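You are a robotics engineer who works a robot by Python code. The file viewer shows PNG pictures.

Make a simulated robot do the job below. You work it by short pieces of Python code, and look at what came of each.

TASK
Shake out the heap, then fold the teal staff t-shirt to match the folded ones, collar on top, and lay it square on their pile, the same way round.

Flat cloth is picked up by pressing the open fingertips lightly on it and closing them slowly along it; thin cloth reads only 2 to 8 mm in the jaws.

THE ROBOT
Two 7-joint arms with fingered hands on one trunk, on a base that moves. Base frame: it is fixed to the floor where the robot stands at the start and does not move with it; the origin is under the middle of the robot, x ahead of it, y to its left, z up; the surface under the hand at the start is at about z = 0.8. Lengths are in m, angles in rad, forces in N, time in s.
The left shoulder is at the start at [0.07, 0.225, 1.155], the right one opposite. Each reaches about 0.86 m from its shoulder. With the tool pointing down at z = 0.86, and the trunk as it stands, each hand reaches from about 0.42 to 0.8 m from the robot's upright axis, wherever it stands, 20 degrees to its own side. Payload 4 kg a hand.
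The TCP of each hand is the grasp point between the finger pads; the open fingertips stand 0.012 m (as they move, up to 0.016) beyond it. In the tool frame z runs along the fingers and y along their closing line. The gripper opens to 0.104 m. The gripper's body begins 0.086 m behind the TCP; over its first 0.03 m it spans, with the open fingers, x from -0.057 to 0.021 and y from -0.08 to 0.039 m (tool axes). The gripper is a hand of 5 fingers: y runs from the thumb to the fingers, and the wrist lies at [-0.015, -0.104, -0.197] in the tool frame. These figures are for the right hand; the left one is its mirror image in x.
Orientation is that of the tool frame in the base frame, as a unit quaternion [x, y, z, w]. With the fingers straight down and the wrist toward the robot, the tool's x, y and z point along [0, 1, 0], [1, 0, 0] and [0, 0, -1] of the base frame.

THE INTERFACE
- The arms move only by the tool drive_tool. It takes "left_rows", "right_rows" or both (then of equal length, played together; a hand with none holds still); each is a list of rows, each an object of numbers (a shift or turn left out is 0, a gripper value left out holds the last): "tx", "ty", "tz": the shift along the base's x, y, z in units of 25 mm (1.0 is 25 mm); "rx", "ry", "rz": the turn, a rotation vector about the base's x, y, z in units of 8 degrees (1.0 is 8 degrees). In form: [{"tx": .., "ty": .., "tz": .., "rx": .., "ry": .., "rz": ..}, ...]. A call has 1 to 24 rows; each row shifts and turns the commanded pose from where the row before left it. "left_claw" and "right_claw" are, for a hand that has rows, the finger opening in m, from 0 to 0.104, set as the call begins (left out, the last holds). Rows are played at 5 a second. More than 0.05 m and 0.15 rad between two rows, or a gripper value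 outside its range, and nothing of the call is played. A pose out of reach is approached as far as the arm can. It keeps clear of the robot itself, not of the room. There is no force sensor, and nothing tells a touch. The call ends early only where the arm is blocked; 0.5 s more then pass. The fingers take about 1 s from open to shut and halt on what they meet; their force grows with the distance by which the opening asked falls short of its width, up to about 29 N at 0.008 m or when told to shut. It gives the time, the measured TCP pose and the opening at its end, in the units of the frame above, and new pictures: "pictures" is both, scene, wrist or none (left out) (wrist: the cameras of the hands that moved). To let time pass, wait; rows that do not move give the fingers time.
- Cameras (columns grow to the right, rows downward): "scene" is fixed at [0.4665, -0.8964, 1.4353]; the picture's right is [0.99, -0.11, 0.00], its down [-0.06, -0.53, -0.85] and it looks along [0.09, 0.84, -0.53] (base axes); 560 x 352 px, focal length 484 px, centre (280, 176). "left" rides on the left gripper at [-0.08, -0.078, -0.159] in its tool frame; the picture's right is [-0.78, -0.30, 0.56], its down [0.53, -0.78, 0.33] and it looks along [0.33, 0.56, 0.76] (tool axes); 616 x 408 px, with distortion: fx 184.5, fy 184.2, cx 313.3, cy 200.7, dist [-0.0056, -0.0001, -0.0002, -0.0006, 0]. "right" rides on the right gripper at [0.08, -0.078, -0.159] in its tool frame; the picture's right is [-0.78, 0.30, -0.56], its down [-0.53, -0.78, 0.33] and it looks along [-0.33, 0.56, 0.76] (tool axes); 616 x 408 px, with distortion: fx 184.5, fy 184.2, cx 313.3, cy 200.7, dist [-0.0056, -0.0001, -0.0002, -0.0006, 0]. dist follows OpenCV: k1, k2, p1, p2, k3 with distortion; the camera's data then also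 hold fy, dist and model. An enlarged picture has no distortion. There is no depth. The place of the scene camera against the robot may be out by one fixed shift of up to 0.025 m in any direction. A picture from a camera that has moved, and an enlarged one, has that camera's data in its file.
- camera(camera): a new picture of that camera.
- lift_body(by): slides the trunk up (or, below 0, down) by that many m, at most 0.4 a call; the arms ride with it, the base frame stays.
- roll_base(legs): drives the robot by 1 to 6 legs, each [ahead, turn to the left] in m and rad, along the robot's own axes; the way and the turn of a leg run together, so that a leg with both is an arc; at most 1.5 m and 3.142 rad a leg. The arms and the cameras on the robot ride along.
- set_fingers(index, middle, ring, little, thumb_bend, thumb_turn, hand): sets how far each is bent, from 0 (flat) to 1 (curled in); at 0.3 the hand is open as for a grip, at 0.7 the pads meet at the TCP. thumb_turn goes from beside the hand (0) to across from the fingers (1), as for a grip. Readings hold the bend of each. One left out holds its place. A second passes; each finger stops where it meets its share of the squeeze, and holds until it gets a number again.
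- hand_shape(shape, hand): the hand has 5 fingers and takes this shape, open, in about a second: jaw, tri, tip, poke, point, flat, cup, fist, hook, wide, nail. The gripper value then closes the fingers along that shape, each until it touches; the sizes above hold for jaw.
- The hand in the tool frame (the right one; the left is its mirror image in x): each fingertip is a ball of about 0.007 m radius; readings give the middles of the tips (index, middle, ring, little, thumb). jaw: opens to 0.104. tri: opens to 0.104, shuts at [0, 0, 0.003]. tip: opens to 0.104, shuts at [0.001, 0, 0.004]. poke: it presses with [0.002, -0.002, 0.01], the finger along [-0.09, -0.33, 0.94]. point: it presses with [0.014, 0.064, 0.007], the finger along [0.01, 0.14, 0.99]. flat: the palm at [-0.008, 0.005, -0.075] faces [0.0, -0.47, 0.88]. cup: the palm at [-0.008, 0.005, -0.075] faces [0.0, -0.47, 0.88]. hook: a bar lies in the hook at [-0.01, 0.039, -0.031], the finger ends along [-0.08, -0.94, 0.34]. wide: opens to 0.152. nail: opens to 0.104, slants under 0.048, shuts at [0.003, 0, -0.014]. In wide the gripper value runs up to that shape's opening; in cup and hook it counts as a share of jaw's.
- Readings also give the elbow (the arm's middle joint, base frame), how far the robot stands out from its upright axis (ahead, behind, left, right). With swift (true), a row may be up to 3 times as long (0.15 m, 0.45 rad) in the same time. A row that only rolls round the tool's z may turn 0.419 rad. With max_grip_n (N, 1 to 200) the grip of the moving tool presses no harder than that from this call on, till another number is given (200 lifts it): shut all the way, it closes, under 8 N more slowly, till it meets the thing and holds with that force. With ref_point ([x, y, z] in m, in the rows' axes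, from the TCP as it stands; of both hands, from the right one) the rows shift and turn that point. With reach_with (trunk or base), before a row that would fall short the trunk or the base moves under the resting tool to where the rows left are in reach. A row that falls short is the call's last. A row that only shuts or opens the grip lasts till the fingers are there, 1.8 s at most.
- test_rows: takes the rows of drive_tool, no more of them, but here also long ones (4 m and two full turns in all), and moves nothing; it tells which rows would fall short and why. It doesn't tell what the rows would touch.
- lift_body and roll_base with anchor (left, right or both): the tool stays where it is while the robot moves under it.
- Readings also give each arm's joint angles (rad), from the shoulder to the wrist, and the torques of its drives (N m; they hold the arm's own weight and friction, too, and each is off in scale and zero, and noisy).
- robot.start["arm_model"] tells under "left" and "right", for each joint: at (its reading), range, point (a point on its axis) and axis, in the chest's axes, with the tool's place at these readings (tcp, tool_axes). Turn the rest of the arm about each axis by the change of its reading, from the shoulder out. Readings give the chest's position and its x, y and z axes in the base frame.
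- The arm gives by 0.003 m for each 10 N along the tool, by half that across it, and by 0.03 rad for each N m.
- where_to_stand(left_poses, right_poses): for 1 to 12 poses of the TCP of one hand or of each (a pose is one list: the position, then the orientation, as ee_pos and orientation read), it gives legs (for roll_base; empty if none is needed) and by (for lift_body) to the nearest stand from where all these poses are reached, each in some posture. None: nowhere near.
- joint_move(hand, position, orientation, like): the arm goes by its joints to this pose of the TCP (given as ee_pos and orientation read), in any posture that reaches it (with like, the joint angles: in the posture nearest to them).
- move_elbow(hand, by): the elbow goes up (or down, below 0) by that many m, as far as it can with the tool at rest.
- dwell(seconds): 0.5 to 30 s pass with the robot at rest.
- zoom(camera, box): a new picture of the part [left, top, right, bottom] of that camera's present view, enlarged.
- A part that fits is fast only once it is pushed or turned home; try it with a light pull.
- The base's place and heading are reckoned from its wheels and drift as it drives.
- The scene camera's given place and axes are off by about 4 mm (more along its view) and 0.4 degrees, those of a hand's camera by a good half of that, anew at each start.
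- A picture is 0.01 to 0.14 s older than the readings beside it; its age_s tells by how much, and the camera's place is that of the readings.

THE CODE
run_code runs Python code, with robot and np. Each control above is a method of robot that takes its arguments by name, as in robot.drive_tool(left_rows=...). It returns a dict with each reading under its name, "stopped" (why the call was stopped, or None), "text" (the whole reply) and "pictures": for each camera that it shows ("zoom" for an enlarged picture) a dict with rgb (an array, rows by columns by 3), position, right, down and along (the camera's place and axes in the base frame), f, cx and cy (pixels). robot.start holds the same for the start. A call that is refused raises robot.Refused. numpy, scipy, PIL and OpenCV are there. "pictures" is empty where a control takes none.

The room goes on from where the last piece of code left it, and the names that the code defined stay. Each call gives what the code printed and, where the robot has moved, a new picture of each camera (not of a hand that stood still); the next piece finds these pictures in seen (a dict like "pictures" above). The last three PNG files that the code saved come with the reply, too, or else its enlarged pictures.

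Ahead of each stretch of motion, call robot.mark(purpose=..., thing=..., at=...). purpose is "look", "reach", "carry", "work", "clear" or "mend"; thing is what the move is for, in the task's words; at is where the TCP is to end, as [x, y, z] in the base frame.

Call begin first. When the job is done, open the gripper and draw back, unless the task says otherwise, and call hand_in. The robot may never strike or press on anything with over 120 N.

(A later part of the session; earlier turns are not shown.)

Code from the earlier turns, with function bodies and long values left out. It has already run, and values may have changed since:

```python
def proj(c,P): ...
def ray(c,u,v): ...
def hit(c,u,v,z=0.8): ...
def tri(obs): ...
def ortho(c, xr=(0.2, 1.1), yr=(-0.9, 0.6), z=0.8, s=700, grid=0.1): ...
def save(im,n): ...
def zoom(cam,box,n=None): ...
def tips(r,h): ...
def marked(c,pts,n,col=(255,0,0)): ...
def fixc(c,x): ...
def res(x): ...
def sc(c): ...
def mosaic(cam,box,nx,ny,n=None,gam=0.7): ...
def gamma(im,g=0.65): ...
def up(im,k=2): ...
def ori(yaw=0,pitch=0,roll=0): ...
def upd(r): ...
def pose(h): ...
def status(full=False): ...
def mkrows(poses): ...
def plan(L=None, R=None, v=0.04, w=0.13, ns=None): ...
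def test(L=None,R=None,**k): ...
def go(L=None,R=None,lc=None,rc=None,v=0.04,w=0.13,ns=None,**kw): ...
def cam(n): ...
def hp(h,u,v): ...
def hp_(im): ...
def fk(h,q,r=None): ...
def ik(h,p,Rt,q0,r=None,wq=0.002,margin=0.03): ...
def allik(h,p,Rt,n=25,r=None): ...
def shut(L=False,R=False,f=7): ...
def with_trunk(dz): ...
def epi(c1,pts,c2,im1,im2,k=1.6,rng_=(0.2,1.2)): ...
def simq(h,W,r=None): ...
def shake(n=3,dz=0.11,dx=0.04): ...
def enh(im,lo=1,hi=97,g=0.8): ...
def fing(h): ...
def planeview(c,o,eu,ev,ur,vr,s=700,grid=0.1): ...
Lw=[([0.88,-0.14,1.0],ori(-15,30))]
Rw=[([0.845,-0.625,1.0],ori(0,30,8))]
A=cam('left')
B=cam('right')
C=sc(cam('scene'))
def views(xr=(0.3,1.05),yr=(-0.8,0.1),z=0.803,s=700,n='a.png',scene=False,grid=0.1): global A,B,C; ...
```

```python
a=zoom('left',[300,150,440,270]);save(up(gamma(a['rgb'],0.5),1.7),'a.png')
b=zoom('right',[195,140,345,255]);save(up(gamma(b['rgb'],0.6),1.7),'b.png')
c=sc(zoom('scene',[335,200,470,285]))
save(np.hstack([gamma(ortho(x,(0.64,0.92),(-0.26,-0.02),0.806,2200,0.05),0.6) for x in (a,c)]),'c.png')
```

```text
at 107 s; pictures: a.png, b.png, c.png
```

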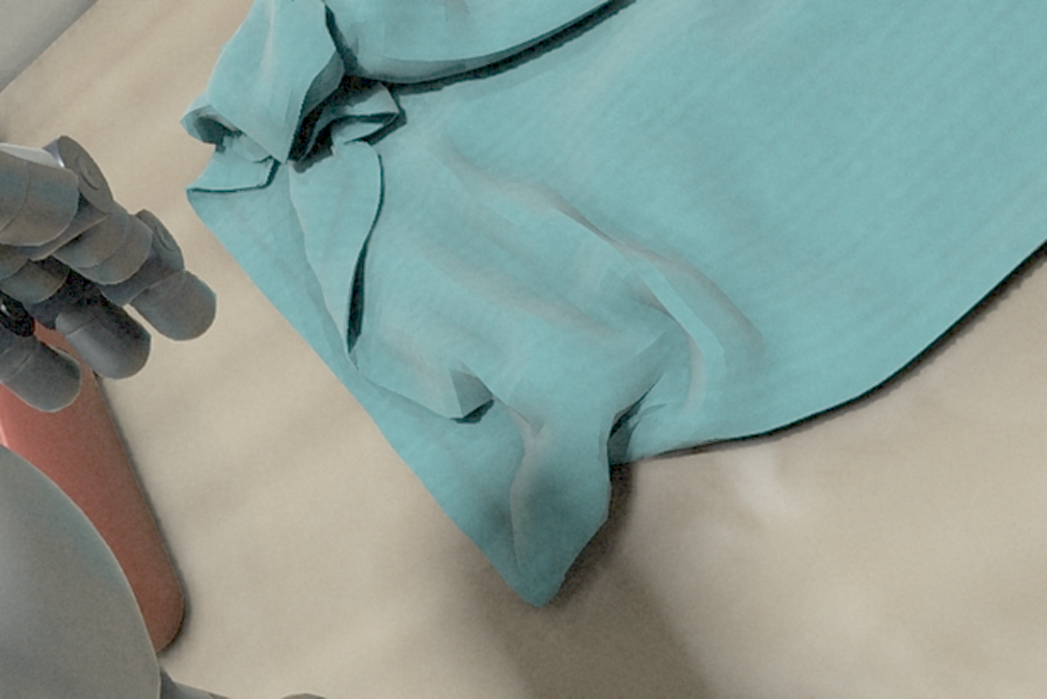

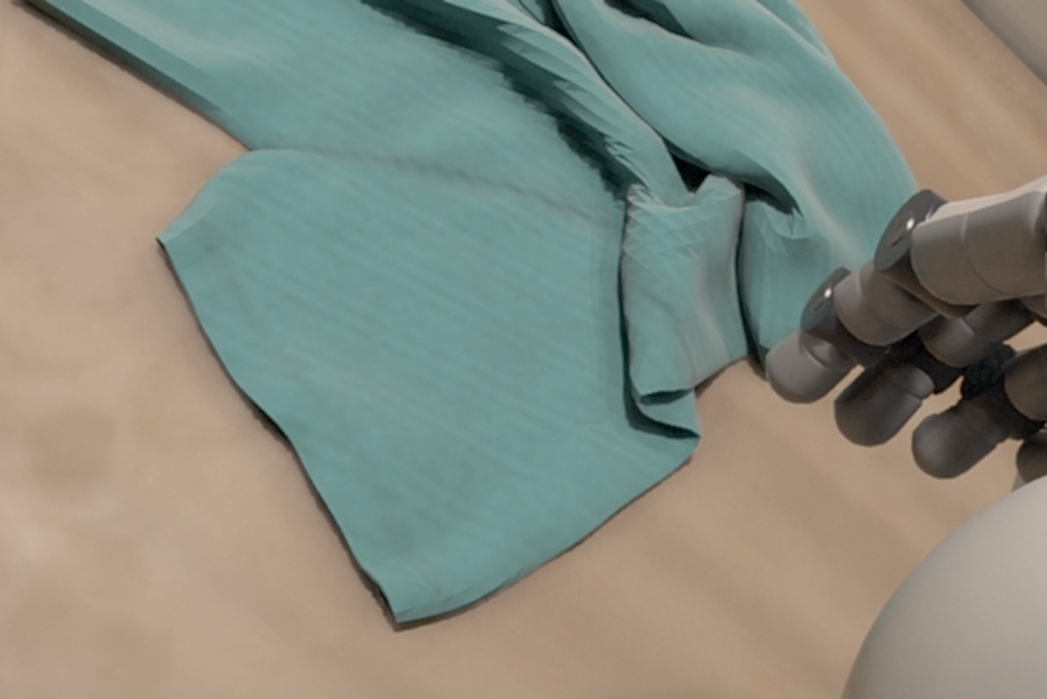

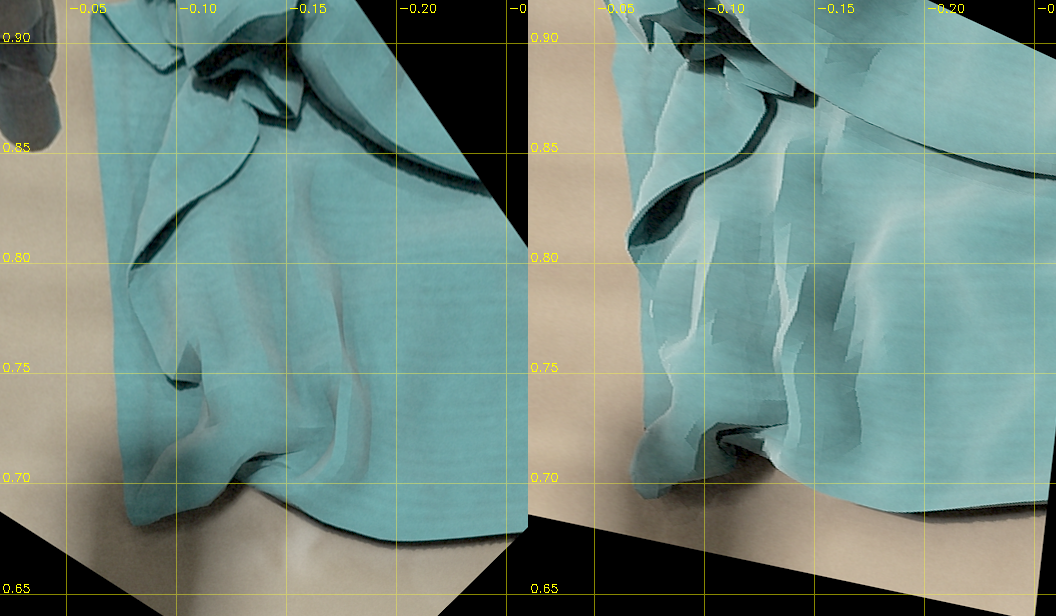

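```python
print(hit(b,398/1.7,623/1.7,0.803),hit(b,160/1.7,240/1.7,0.803),hit(a,540/1.7,605/1.7,0.803))
Lw=[([0.70,-0.103,0.85],ori(-10,0)),([0.70,-0.103,0.8125],None)]
Rw=[([0.603,-0.548,0.85],ori(-20,0)),([0.603,-0.548,0.8125],None)]
test(L=Lw,R=Rw)
robot.mark(purpose='reach',thing='teal staff t-shirt: near sleeve and hem corner',at=[0.603,-0.548,0.8125])
go(L=Lw,R=Rw,v=[0.04,0.015])
def pinch(L=True,R=True):
    shut(L,R,7)
    for i in range(3):
        r=upd(robot.dwell(seconds=0.7))
        if all(r[h+'_finger_gap']<0.006 for h,x in(('left',L),('right',R)) if x):break
    for h,x in(('left',L),('right',R)):
        if x:fing(h)
pinch()
def grips(box=[260,160,400,290]):
    global ga,gb
    ga=zoom('left',box);gb=zoom('right',[616-box[2]+10,box[1],616-box[0]+10,box[3]])
    save(np.hstack([gamma(ga['rgb'],0.45),gamma(gb['rgb'],0.5)]),'g.png')
grips()
```

```text
[ 0.57597102 -0.56458802  0.803     ] [ 0.64457304 -0.44416489  0.803     ] [ 0.68262171 -0.08040243  0.803     ]
every row is in reach
left fingertips at the last pose, as now bent (base frame): [[0.739, -0.116, 0.807], [0.744, -0.1, 0.808], [0.747, -0.084, 0.811], [0.751, -0.069, 0.825], [0.658, -0.095, 0.809]]
right fingertips at the last pose, as now bent (base frame): [[0.645, -0.557, 0.808], [0.64, -0.573, 0.808], [0.635, -0.589, 0.812], [0.631, -0.604, 0.825], [0.564, -0.533, 0.809]]
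gaps 0.0374 0.0376 t 110.2
left gap 0.0 [0.67, 0.7, 0.72, 0.72, 0.7, 1.0] [[-0.0073, 0.0101, 0.0034], [0.0108, 0.0037, 0.0064], [0.0275, -0.0011, 0.0], [0.0433, 0.0008, -0.0109], [-0.0009, -0.0069, 0.0047]] pos [0.6995, -0.103, 0.8148]
right gap 0.0 [0.69, 0.7, 0.72, 0.72, 0.7, 1.0] [[0.0067, 0.0045, 0.0048], [-0.0102, 0.0038, 0.0049], [-0.0276, -0.0002, -0.0001], [-0.043, 0.0022, -0.0119], [0.0005, -0.009, 0.0047]] pos [0.6026, -0.5475, 0.814]
at 112 s; pictures: scene, right, left, g.png
```

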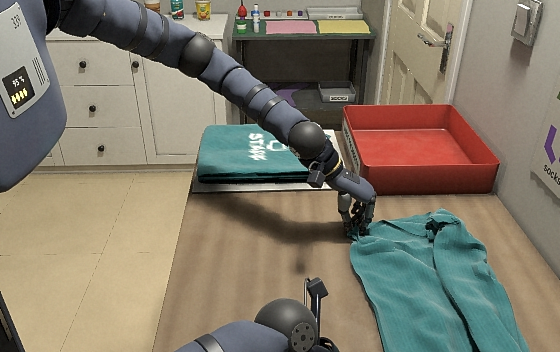

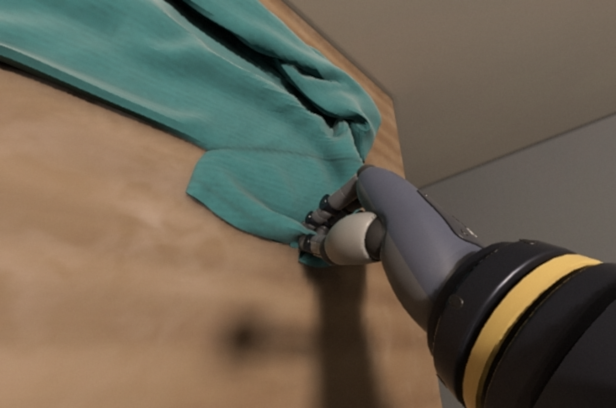

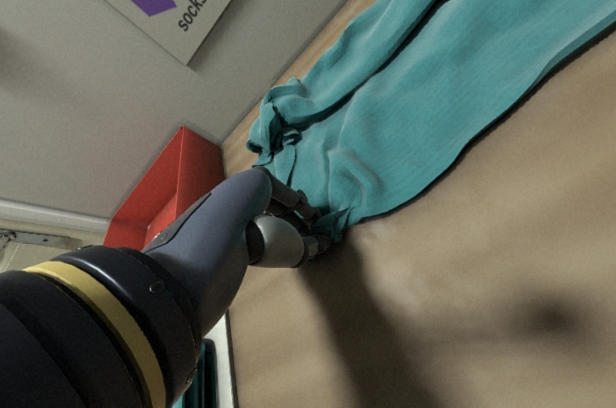

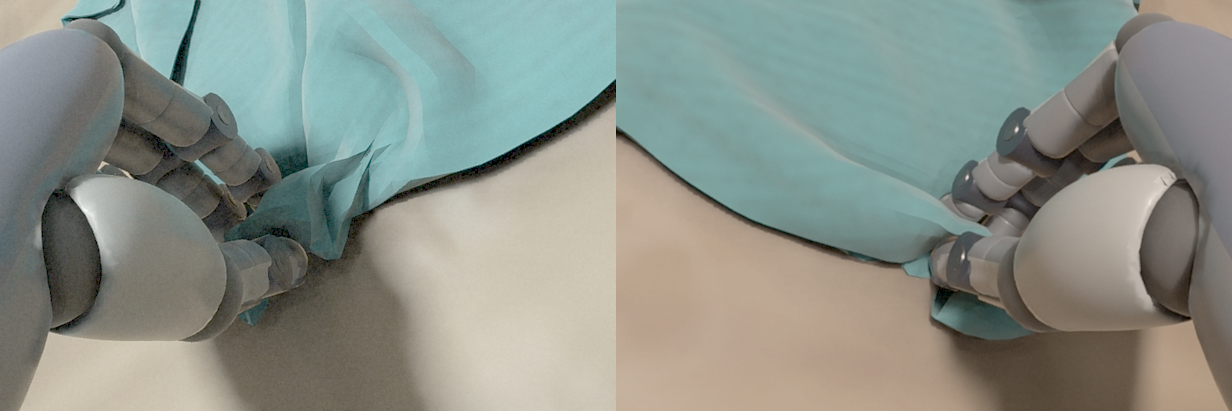

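```python
robot.mark(purpose='work',thing='teal staff t-shirt: lift by sleeve and hem corner, shake out',at=[0.68,-0.59,1.56])
Lw=[(None,None),([0.715,-0.103,0.88],None),([0.77,-0.10,1.12],ori(-10,15)),([0.72,-0.10,1.41],ori(-10,30))]
Rw=[(None,None),([0.62,-0.555,0.90],None),([0.72,-0.575,1.17],ori(-8,15)),([0.68,-0.59,1.46],ori(0,30))]
test(L=Lw,R=Rw)
go(L=Lw,R=Rw,lc=0,rc=0,max_grip_n=200,ns=[2,0,0,0],v=[0.03,0.03,0.045,0.045])
upd(robot.lift_body(by=0.10))
status();fing('left');fing('right')
def hangview():
    global b,c
    b=zoom('right',[0,30,370,408]);c=zoom('left',[250,60,616,408])
    pl,pr=pose('left')[0],pose('right')[0];eu=(pr-pl)*[1,1,0];eu/=np.linalg.norm(eu)
    save(np.hstack([planeview(x,pl,eu,[0,0,-1],(-0.2,0.7),(-0.12,0.75),650) for x in (c,b)]),'a.png')
    save(up(gamma(b['rgb'],0.5),1.8),'b.png');save(up(gamma(c['rgb'],0.45),1.8),'c.png')
hangview()
```

```text
every row is in reach
left fingertips at the last pose, as now bent (base frame): [[0.73, -0.108, 1.408], [0.729, -0.09, 1.403], [0.725, -0.072, 1.406], [0.724, -0.056, 1.417], [0.717, -0.1, 1.399]]
right fingertips at the last pose, as now bent (base frame): [[0.688, -0.584, 1.456], [0.687, -0.602, 1.455], [0.681, -0.619, 1.458], [0.677, -0.634, 1.469], [0.676, -0.591, 1.449]]
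left [ 0.721 -0.1    1.506] ypr [-10.  29.  -0.] gap 0.0 elb [0.416, 0.169, 1.445] q [ 1.74  0.8  -1.04  1.74  0.96 -1.37  0.76]
right [ 0.682 -0.591  1.557] ypr [-0. 30. -0.] gap 0.0 elb [0.373, -0.697, 1.404] q [ 1.54  0.64 -0.48  1.57  0.8  -1.61  0.35]
t 119.1 base [0.0716, -0.2545, -0.085] chest [0.0717, -0.2534, 1.395] out [0.67, 0.27, 0.53, 0.49]
left gap 0.0 [0.66, 0.72, 0.72, 0.72, 0.7, 1.0] [[-0.0068, 0.0107, 0.0046], [0.0106, -0.0024, 0.0024], [0.0275, -0.0011, 0.0], [0.0433, 0.0008, -0.0109], [-0.0025, -0.0021, 0.0016]] pos [0.7213, -0.0997, 1.5056]
right gap 0.0 [0.68, 0.7, 0.72, 0.72, 0.7, 1.0] [[0.007, 0.0042, 0.0053], [-0.0093, 0.0038, 0.0055], [-0.0276, -0.0002, -0.0001], [-0.043, 0.0022, -0.0119], [-0.0004, -0.0065, 0.0037]] pos [0.6816, -0.5909, 1.5569]
at 120 s; pictures: scene, right, left, a.png, b.png, c.png
```

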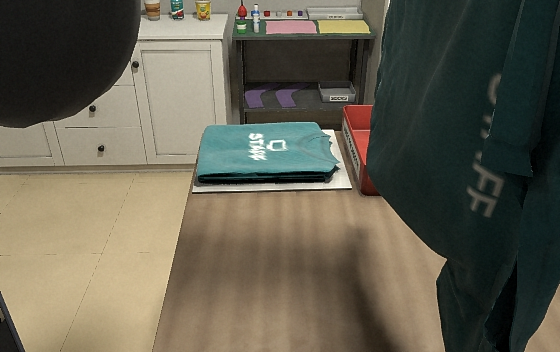

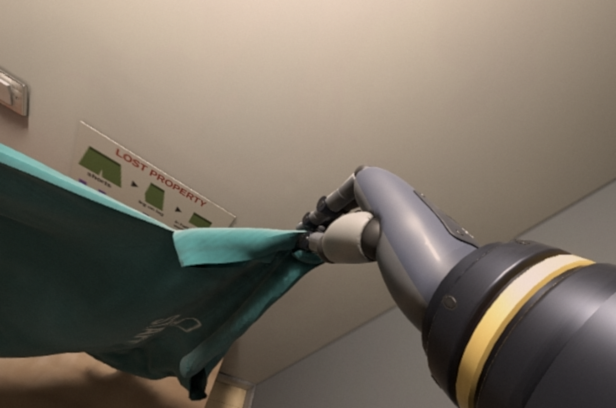

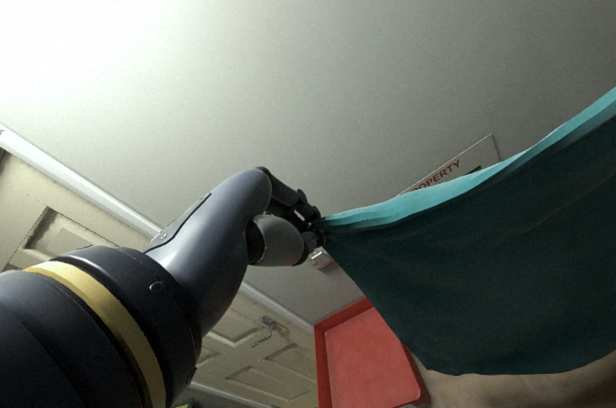

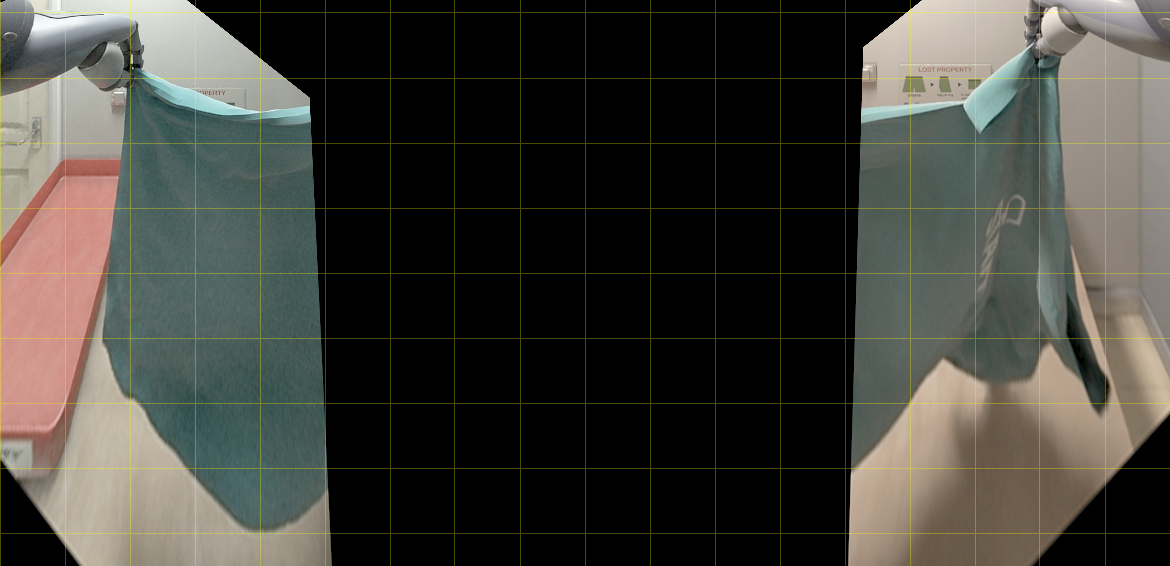

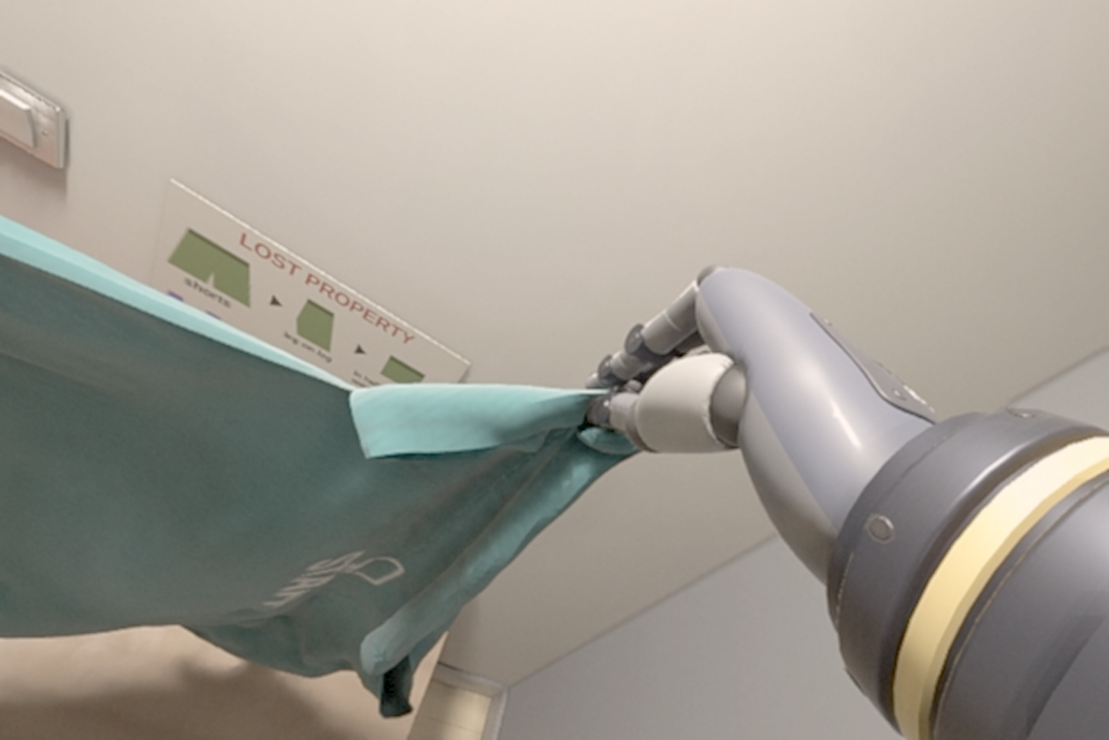

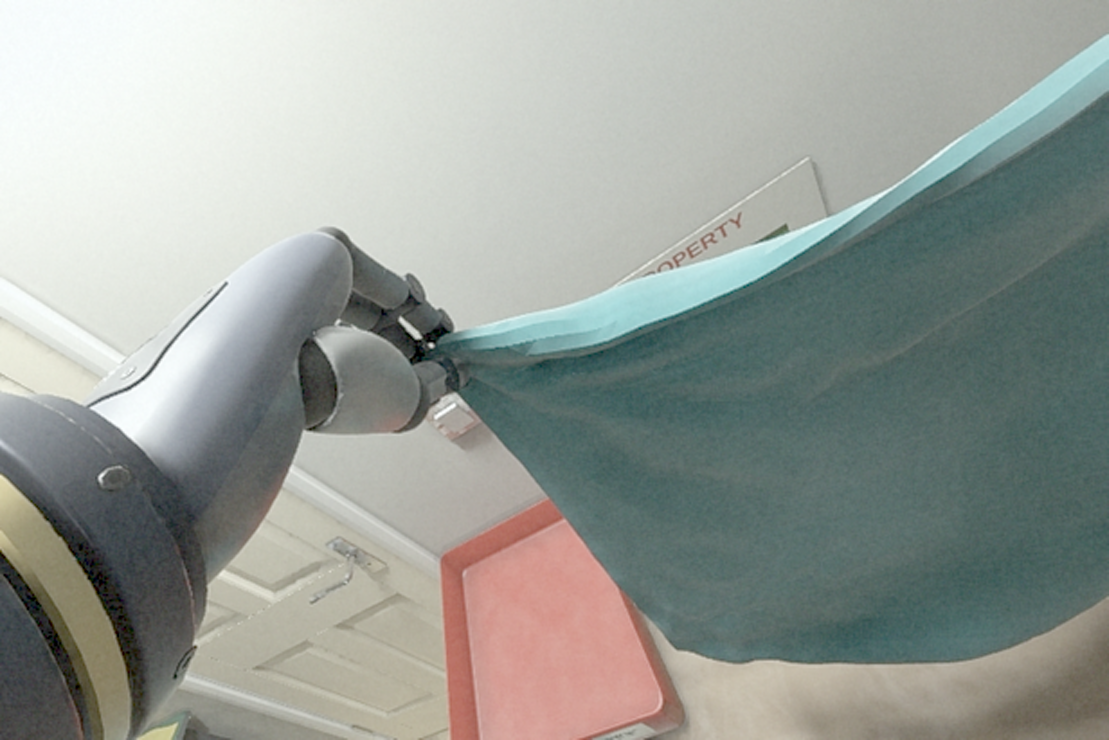

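```python
go(L=[([0.72,-0.085,1.55],ori(-10,30))],R=[([0.68,-0.605,1.545],ori(25,30))],v=0.02)
rows=shake(n=2,dz=0.08,dx=0.04)
r=upd(robot.drive_tool(left_rows=rows,right_rows=rows,swift=True))
upd(robot.dwell(seconds=1.5));status();fing('left');fing('right')
hangview()
```

```text
left [ 0.72  -0.085  1.55 ] ypr [-10.  30.   0.] gap 0.0 elb [0.417, 0.163, 1.462] q [ 1.8   0.78 -1.    1.65  1.   -1.41  0.67]
right [ 0.68  -0.604  1.546] ypr [25. 30.  0.] gap 0.0 elb [0.366, -0.705, 1.392] q [ 1.49  0.66 -0.31  1.36  1.19 -1.53 -0.12]
t 125.8 base [0.0716, -0.2545, -0.085] chest [0.0715, -0.2533, 1.3943] out [0.67, 0.27, 0.52, 0.5]
left gap 0.0 [0.66, 0.72, 0.72, 0.72, 0.7, 1.0] [[-0.0068, 0.0107, 0.0046], [0.0106, -0.0024, 0.0024], [0.0275, -0.0011, 0.0], [0.0433, 0.0008, -0.0109], [-0.0025, -0.0021, 0.0016]] pos [0.7203, -0.0852, 1.5505]
right gap 0.0 [0.68, 0.7, 0.72, 0.72, 0.7, 1.0] [[0.007, 0.0042, 0.0053], [-0.0093, 0.0038, 0.0055], [-0.0276, -0.0002, -0.0001], [-0.043, 0.0022, -0.0119], [-0.0004, -0.0065, 0.0037]] pos [0.6799, -0.6044, 1.5457]
at 127 s; pictures: scene, right, left, a.png, b.png, c.png
```

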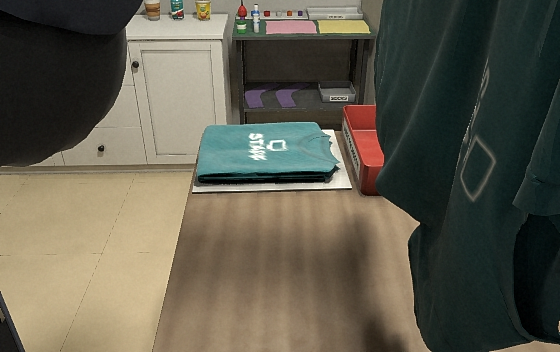

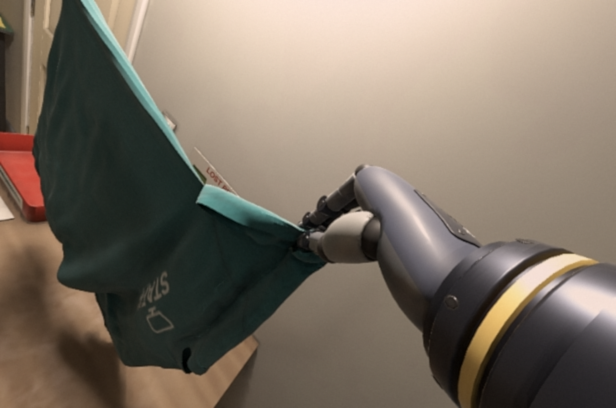

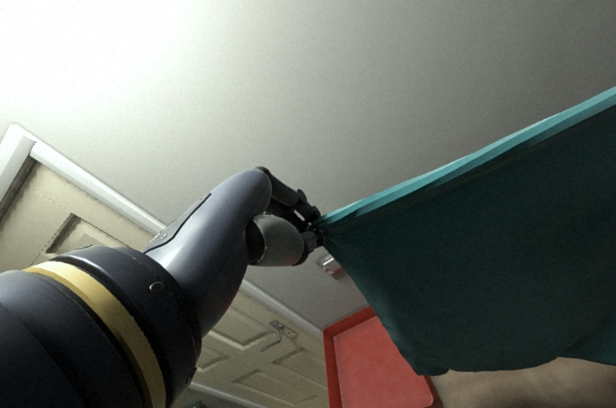

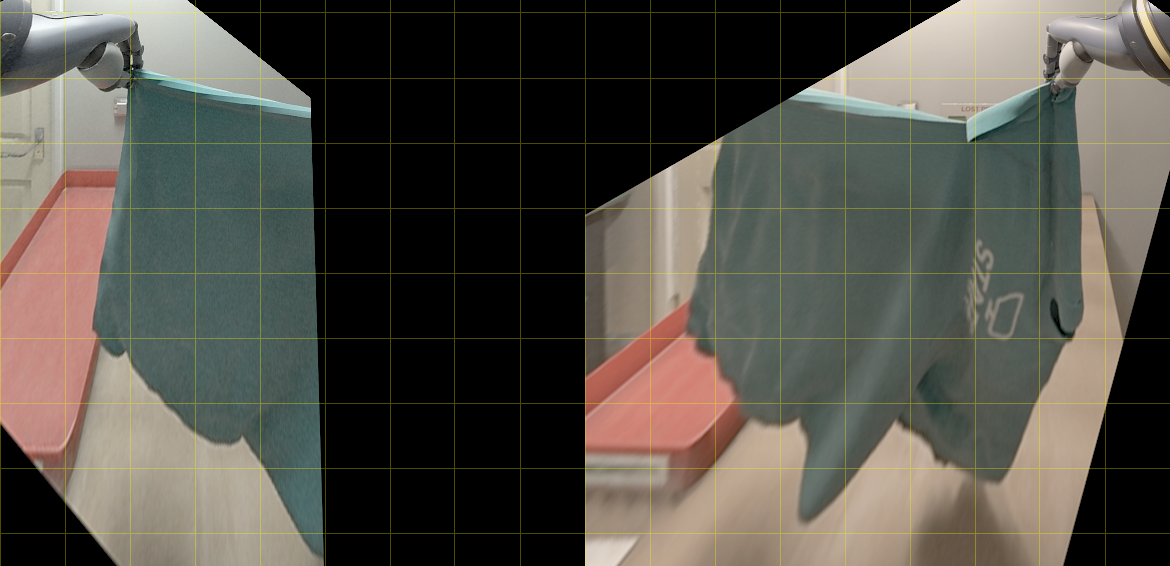

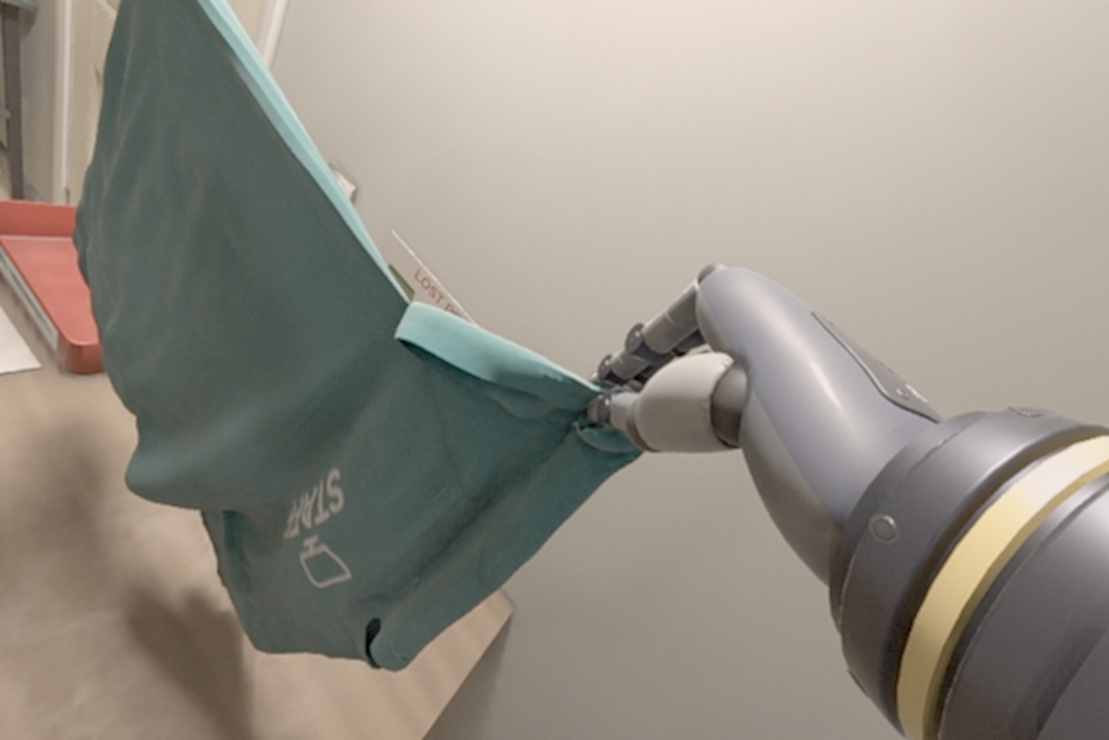

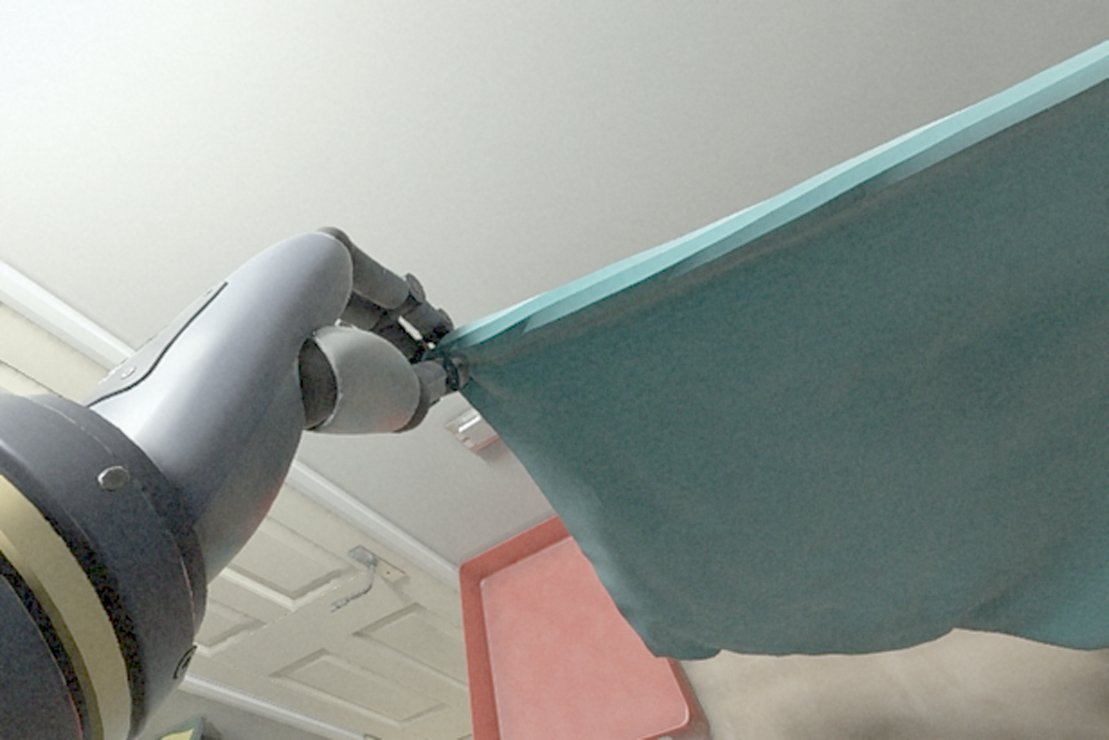

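```python
Lw=[([0.96,-0.185,1.55],ori(-12,50))];Rw=[([0.875,-0.68,1.495],ori(5,50))]
test(L=Lw,R=Rw);simq('left',Lw);simq('right',Rw)
Lw2=Lw+[([0.96,-0.185,1.47],ori(-12,50)),([0.65,-0.115,1.15],ori(-12,20)),([0.41,-0.06,0.90],ori(-12,-5))]
Rw2=Rw+[([0.875,-0.68,1.42],ori(5,50)),([0.58,-0.61,1.13],ori(0,20)),([0.37,-0.555,0.99],ori(-5,-5))]
test(L=Lw2,R=Rw2);simq('left',Lw2);simq('right',Rw2)
a=zoom('scene',[400,100,560,352]);save(up(enh(a['rgb'],hi=97),2),'a.png')
```

```text
every row is in reach
left fingertips at the last pose, as now bent (base frame): [[0.969, -0.194, 1.555], [0.962, -0.176, 1.547], [0.965, -0.158, 1.55], [0.96, -0.142, 1.559], [0.959, -0.187, 1.547]]
right fingertips at the last pose, as now bent (base frame): [[0.881, -0.673, 1.495], [0.882, -0.689, 1.495], [0.878, -0.708, 1.495], [0.871, -0.724, 1.505], [0.874, -0.68, 1.487]]
left [ 0.96  -0.185  1.55 ] [ 1.78  0.16 -1.08  0.52  0.79 -0.53  0.38] err 0.0001 elb [ 0.48 -0.03  1.47]
right [ 0.875 -0.68   1.495] [ 1.44  0.46 -0.33  0.81  0.93 -0.73 -0.36] err 0.0 elb [ 0.41 -0.65  1.37]
every row is in reach
left fingertips at the last pose, as now bent (base frame): [[0.419, -0.068, 0.895], [0.409, -0.05, 0.898], [0.414, -0.033, 0.901], [0.42, -0.019, 0.913], [0.407, -0.062, 0.899]]
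right fingertips at the last pose, as now bent (base frame): [[0.374, -0.549, 0.985], [0.372, -0.565, 0.985], [0.367, -0.583, 0.99], [0.369, -0.598, 1.002], [0.362, -0.555, 0.987]]
left [ 0.96  -0.185  1.55 ] [ 1.78  0.16 -1.08  0.52  0.79 -0.53  0.38] err 0.0001 elb [ 0.48 -0.03  1.47]
left [ 0.96  -0.185  1.47 ] [ 1.6   0.27 -1.08  0.77  0.53 -0.52  0.64] err 0.0 elb [0.49 0.01 1.41]
left [ 0.65  -0.115  1.15 ] [ 0.97  0.98 -1.19  2.13  0.35 -1.11  1.15] err 0.0 elb [0.35 0.21 1.29]
left [ 0.41 -0.06  0.9 ] [ 0.43  1.1  -1.47  2.17 -0.03 -1.01  1.44] err 0.0 elb [0.26 0.24 1.24]
right [ 0.875 -0.68   1.495] [ 1.44  0.46 -0.33  0.81  0.93 -0.73 -0.36] err 0.0 elb [ 0.41 -0.65  1.37]
right [ 0.875 -0.68   1.42 ] [ 1.25  0.49 -0.3   0.93  0.96 -0.65 -0.37] err 0.0 elb [ 0.39 -0.66  1.32]
right [ 0.58 -0.61  1.13] [ 0.09  0.7  -0.01  2.13  0.52 -1.11  0.32] err 0.0 elb [ 0.14 -0.7   1.15]
right [ 0.37  -0.555  0.99 ] [-0.5   0.62 -0.01  2.41  0.29 -1.27  0.47] err 0.0 elb [-0.01 -0.66  1.15]
at 129 s; pictures: scene, a.png
```

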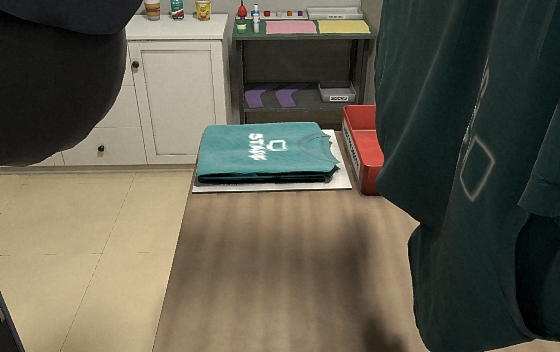

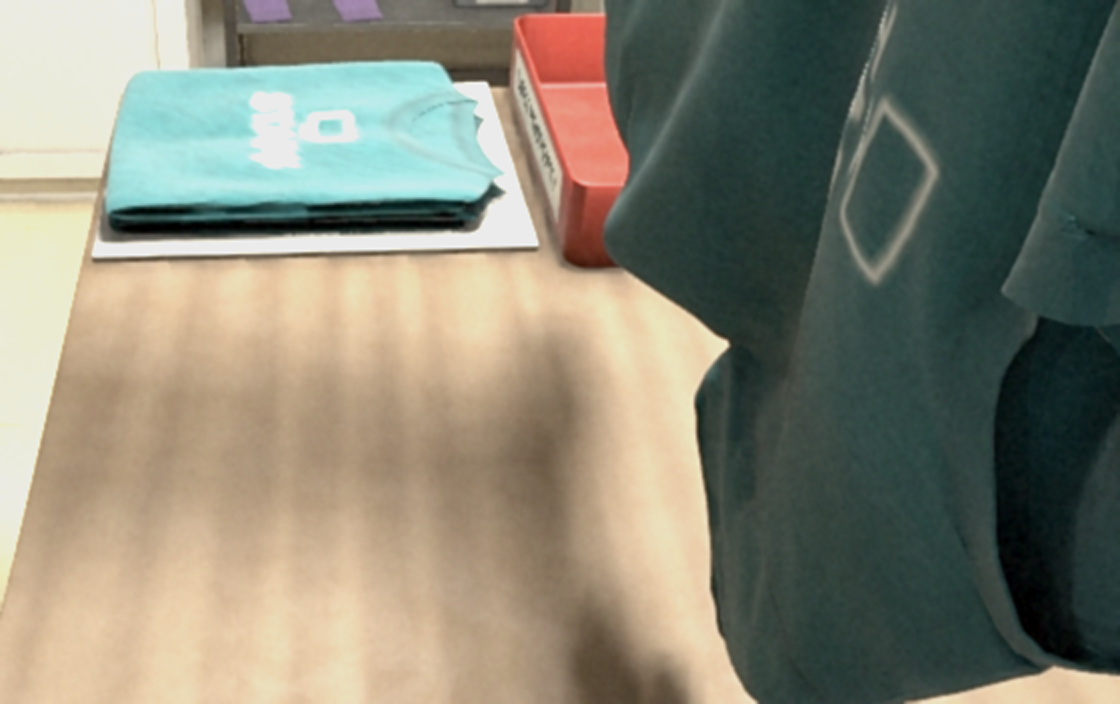

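```python
robot.mark(purpose='work',thing='teal staff t-shirt: lay it flat, face down',at=[0.42,-0.56,1.0])
go(L=Lw,R=Rw,v=0.03)
upd(robot.dwell(seconds=0.8));status()
hangview()
```

```text
left [ 0.96  -0.186  1.549] ypr [-12.  50.   0.] gap 0.0 elb [0.482, -0.026, 1.471] q [ 1.78  0.17 -1.07  0.53  0.77 -0.54  0.38]
right [ 0.876 -0.68   1.495] ypr [ 5. 50.  0.] gap 0.0 elb [0.406, -0.649, 1.375] q [ 1.44  0.45 -0.3   0.8   0.93 -0.74 -0.38]
t 132.2 base [0.0716, -0.2545, -0.085] chest [0.0717, -0.2537, 1.3941] out [0.9, 0.27, 0.34, 0.46]
at 134 s; pictures: scene, right, left, a.png, b.png, c.png
```

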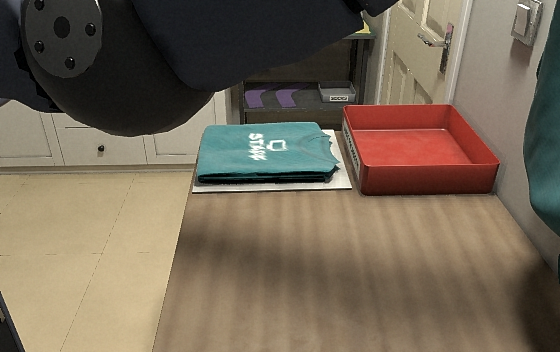

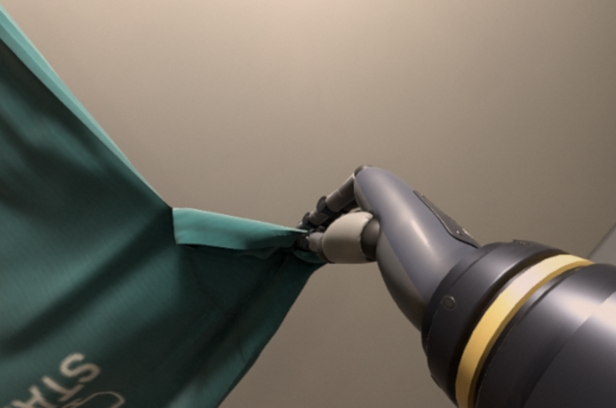

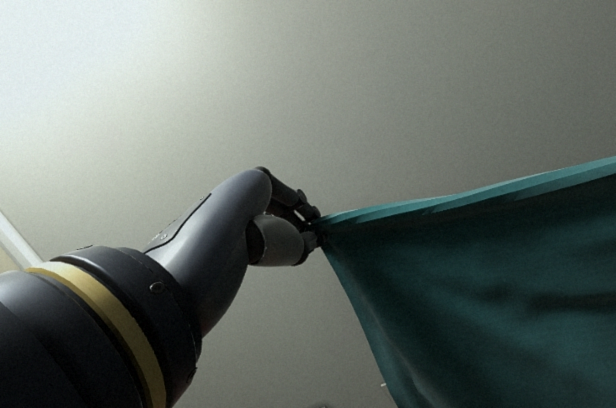

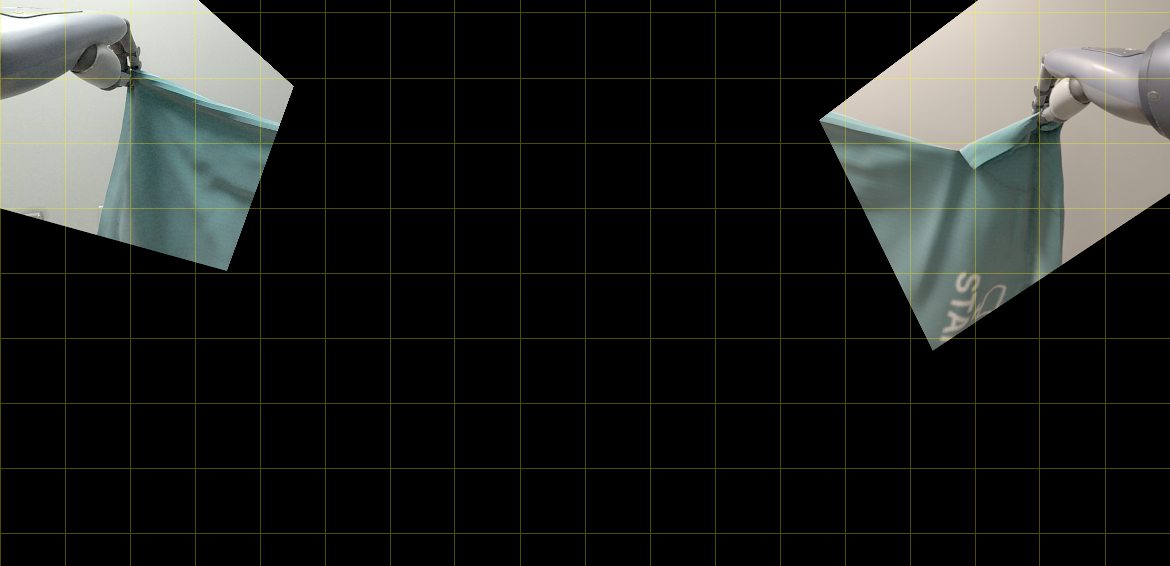

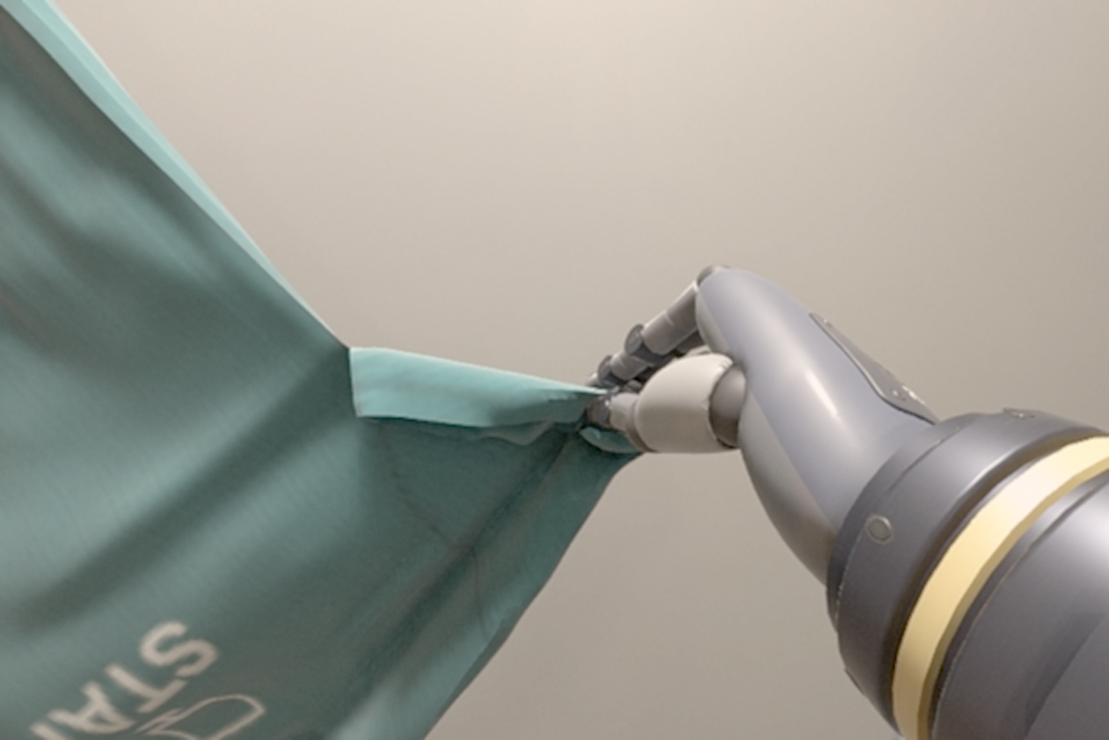

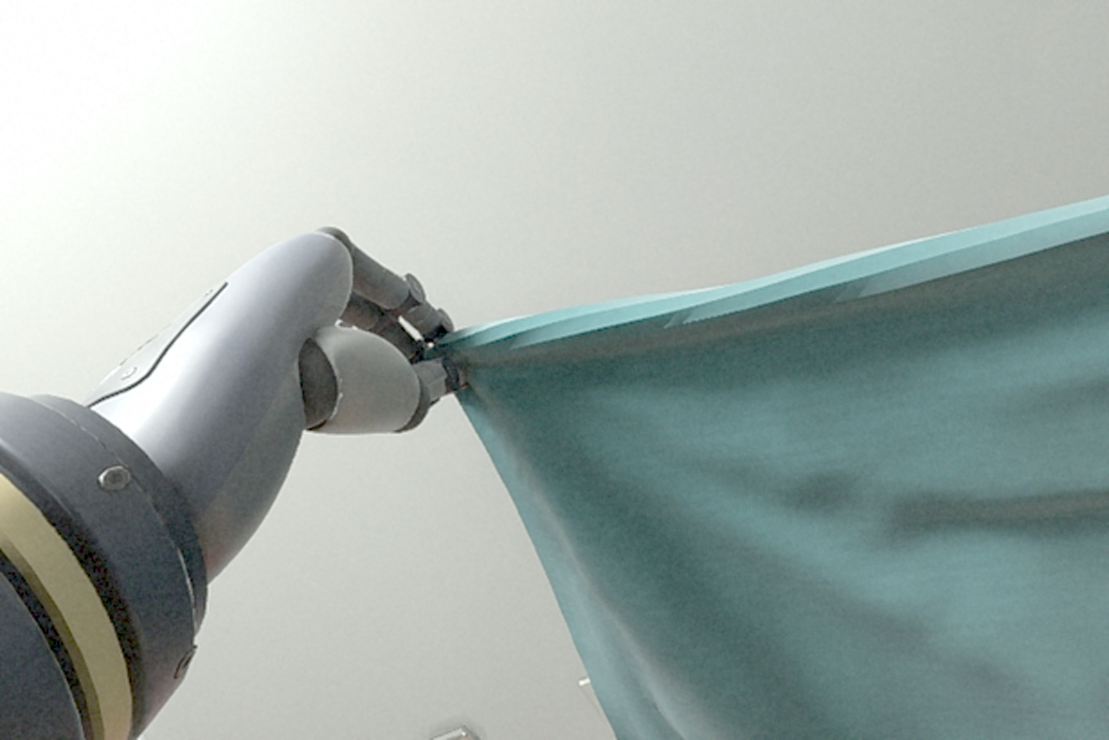

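```python
Lw=[([0.96,-0.19,1.45],ori(-12,48)),([0.80,-0.15,1.235],ori(-12,25)),([0.60,-0.10,1.04],ori(-12,3))]
Rw=[([0.875,-0.69,1.45],ori(3,48)),([0.665,-0.635,1.235],ori(0,25)),([0.51,-0.595,1.075],ori(-5,3))]
test(L=Lw,R=Rw)
go(L=Lw,R=Rw,v=[0.03,0.04,0.04])
status();views(scene=False)
```

```text
every row is in reach
left fingertips at the last pose, as now bent (base frame): [[0.609, -0.108, 1.036], [0.6, -0.09, 1.038], [0.604, -0.072, 1.041], [0.609, -0.058, 1.053], [0.597, -0.102, 1.039]]
right fingertips at the last pose, as now bent (base frame): [[0.515, -0.588, 1.07], [0.513, -0.604, 1.07], [0.507, -0.623, 1.075], [0.507, -0.638, 1.087], [0.503, -0.594, 1.071]]
left [ 0.6  -0.1   1.04] ypr [-12.   3.   0.] gap 0.0 elb [0.345, 0.21, 1.27] q [ 0.88  0.96 -1.29  2.05  0.48 -1.1   1.11]
right [ 0.51  -0.594  1.075] ypr [-5.  3.  0.] gap 0.0 elb [0.128, -0.734, 1.179] q [ 0.05  0.87 -0.17  2.21  0.54 -1.31  0.6 ]
t 140.2 base [0.0716, -0.2545, -0.085] chest [0.0715, -0.2534, 1.3942] out [0.55, 0.27, 0.56, 0.56]
at 142 s; pictures: scene, right, left, a.png
```

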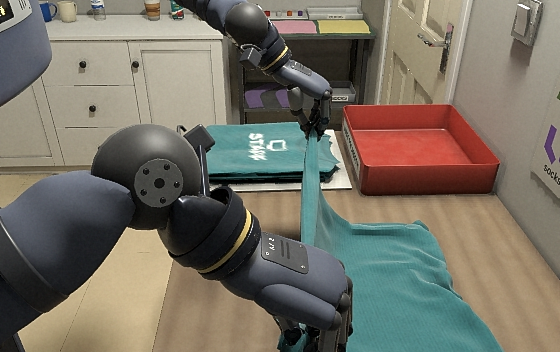

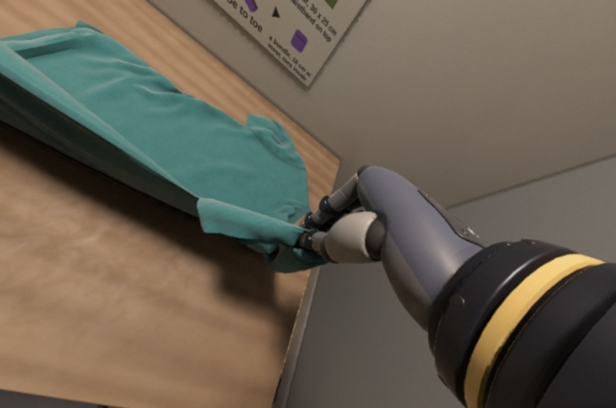

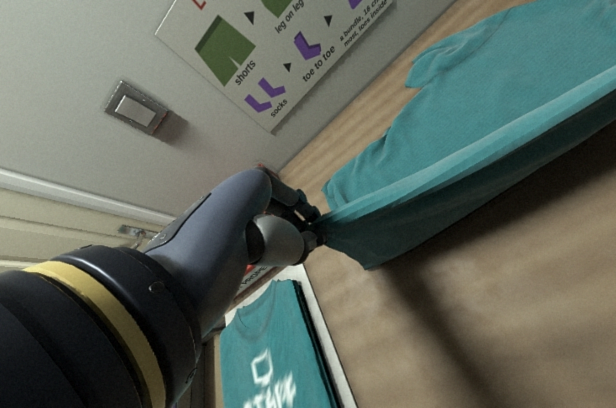

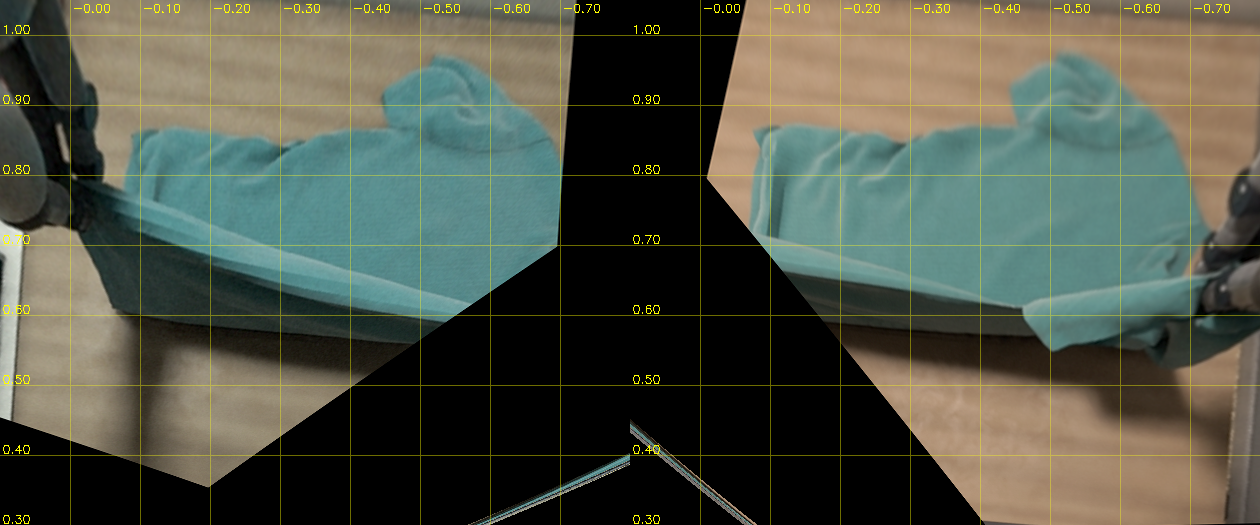

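```python
Lw=[([0.415,-0.08,0.915],ori(-12,-5))]
Rw=[([0.395,-0.58,1.0],ori(-8,-8))]
test(L=Lw,R=Rw);simq('right',Rw)
go(L=Lw,R=Rw,v=0.035)
status();views(xr=(0.28,1.02),yr=(-0.8,0.05),s=800)
```

```text
every row is in reach
left fingertips at the last pose, as now bent (base frame): [[0.425, -0.088, 0.909], [0.415, -0.069, 0.912], [0.42, -0.052, 0.915], [0.426, -0.038, 0.927], [0.413, -0.081, 0.913]]
right fingertips at the last pose, as now bent (base frame): [[0.401, -0.574, 0.994], [0.397, -0.59, 0.995], [0.391, -0.608, 1.0], [0.393, -0.623, 1.012], [0.389, -0.579, 0.997]]
right [ 0.395 -0.58   1.   ] [-0.35  0.89 -0.11  2.34  0.44 -1.29  0.71] err 0.0 elb [ 0.05 -0.73  1.19]
left [ 0.415 -0.08   0.915] ypr [-12.  -5.  -0.] gap 0.0 elb [0.271, 0.234, 1.238] q [ 0.49  1.06 -1.49  2.21  0.01 -1.08  1.42]
right [ 0.395 -0.58   1.001] ypr [-8. -8. -0.] gap 0.0 elb [0.046, -0.732, 1.19] q [-0.35  0.89 -0.11  2.34  0.44 -1.3   0.71]
t 143.6 base [0.0716, -0.2545, -0.085] chest [0.0718, -0.2534, 1.3944] out [0.41, 0.27, 0.57, 0.56]
at 144 s; pictures: scene, right, left, a.png
```

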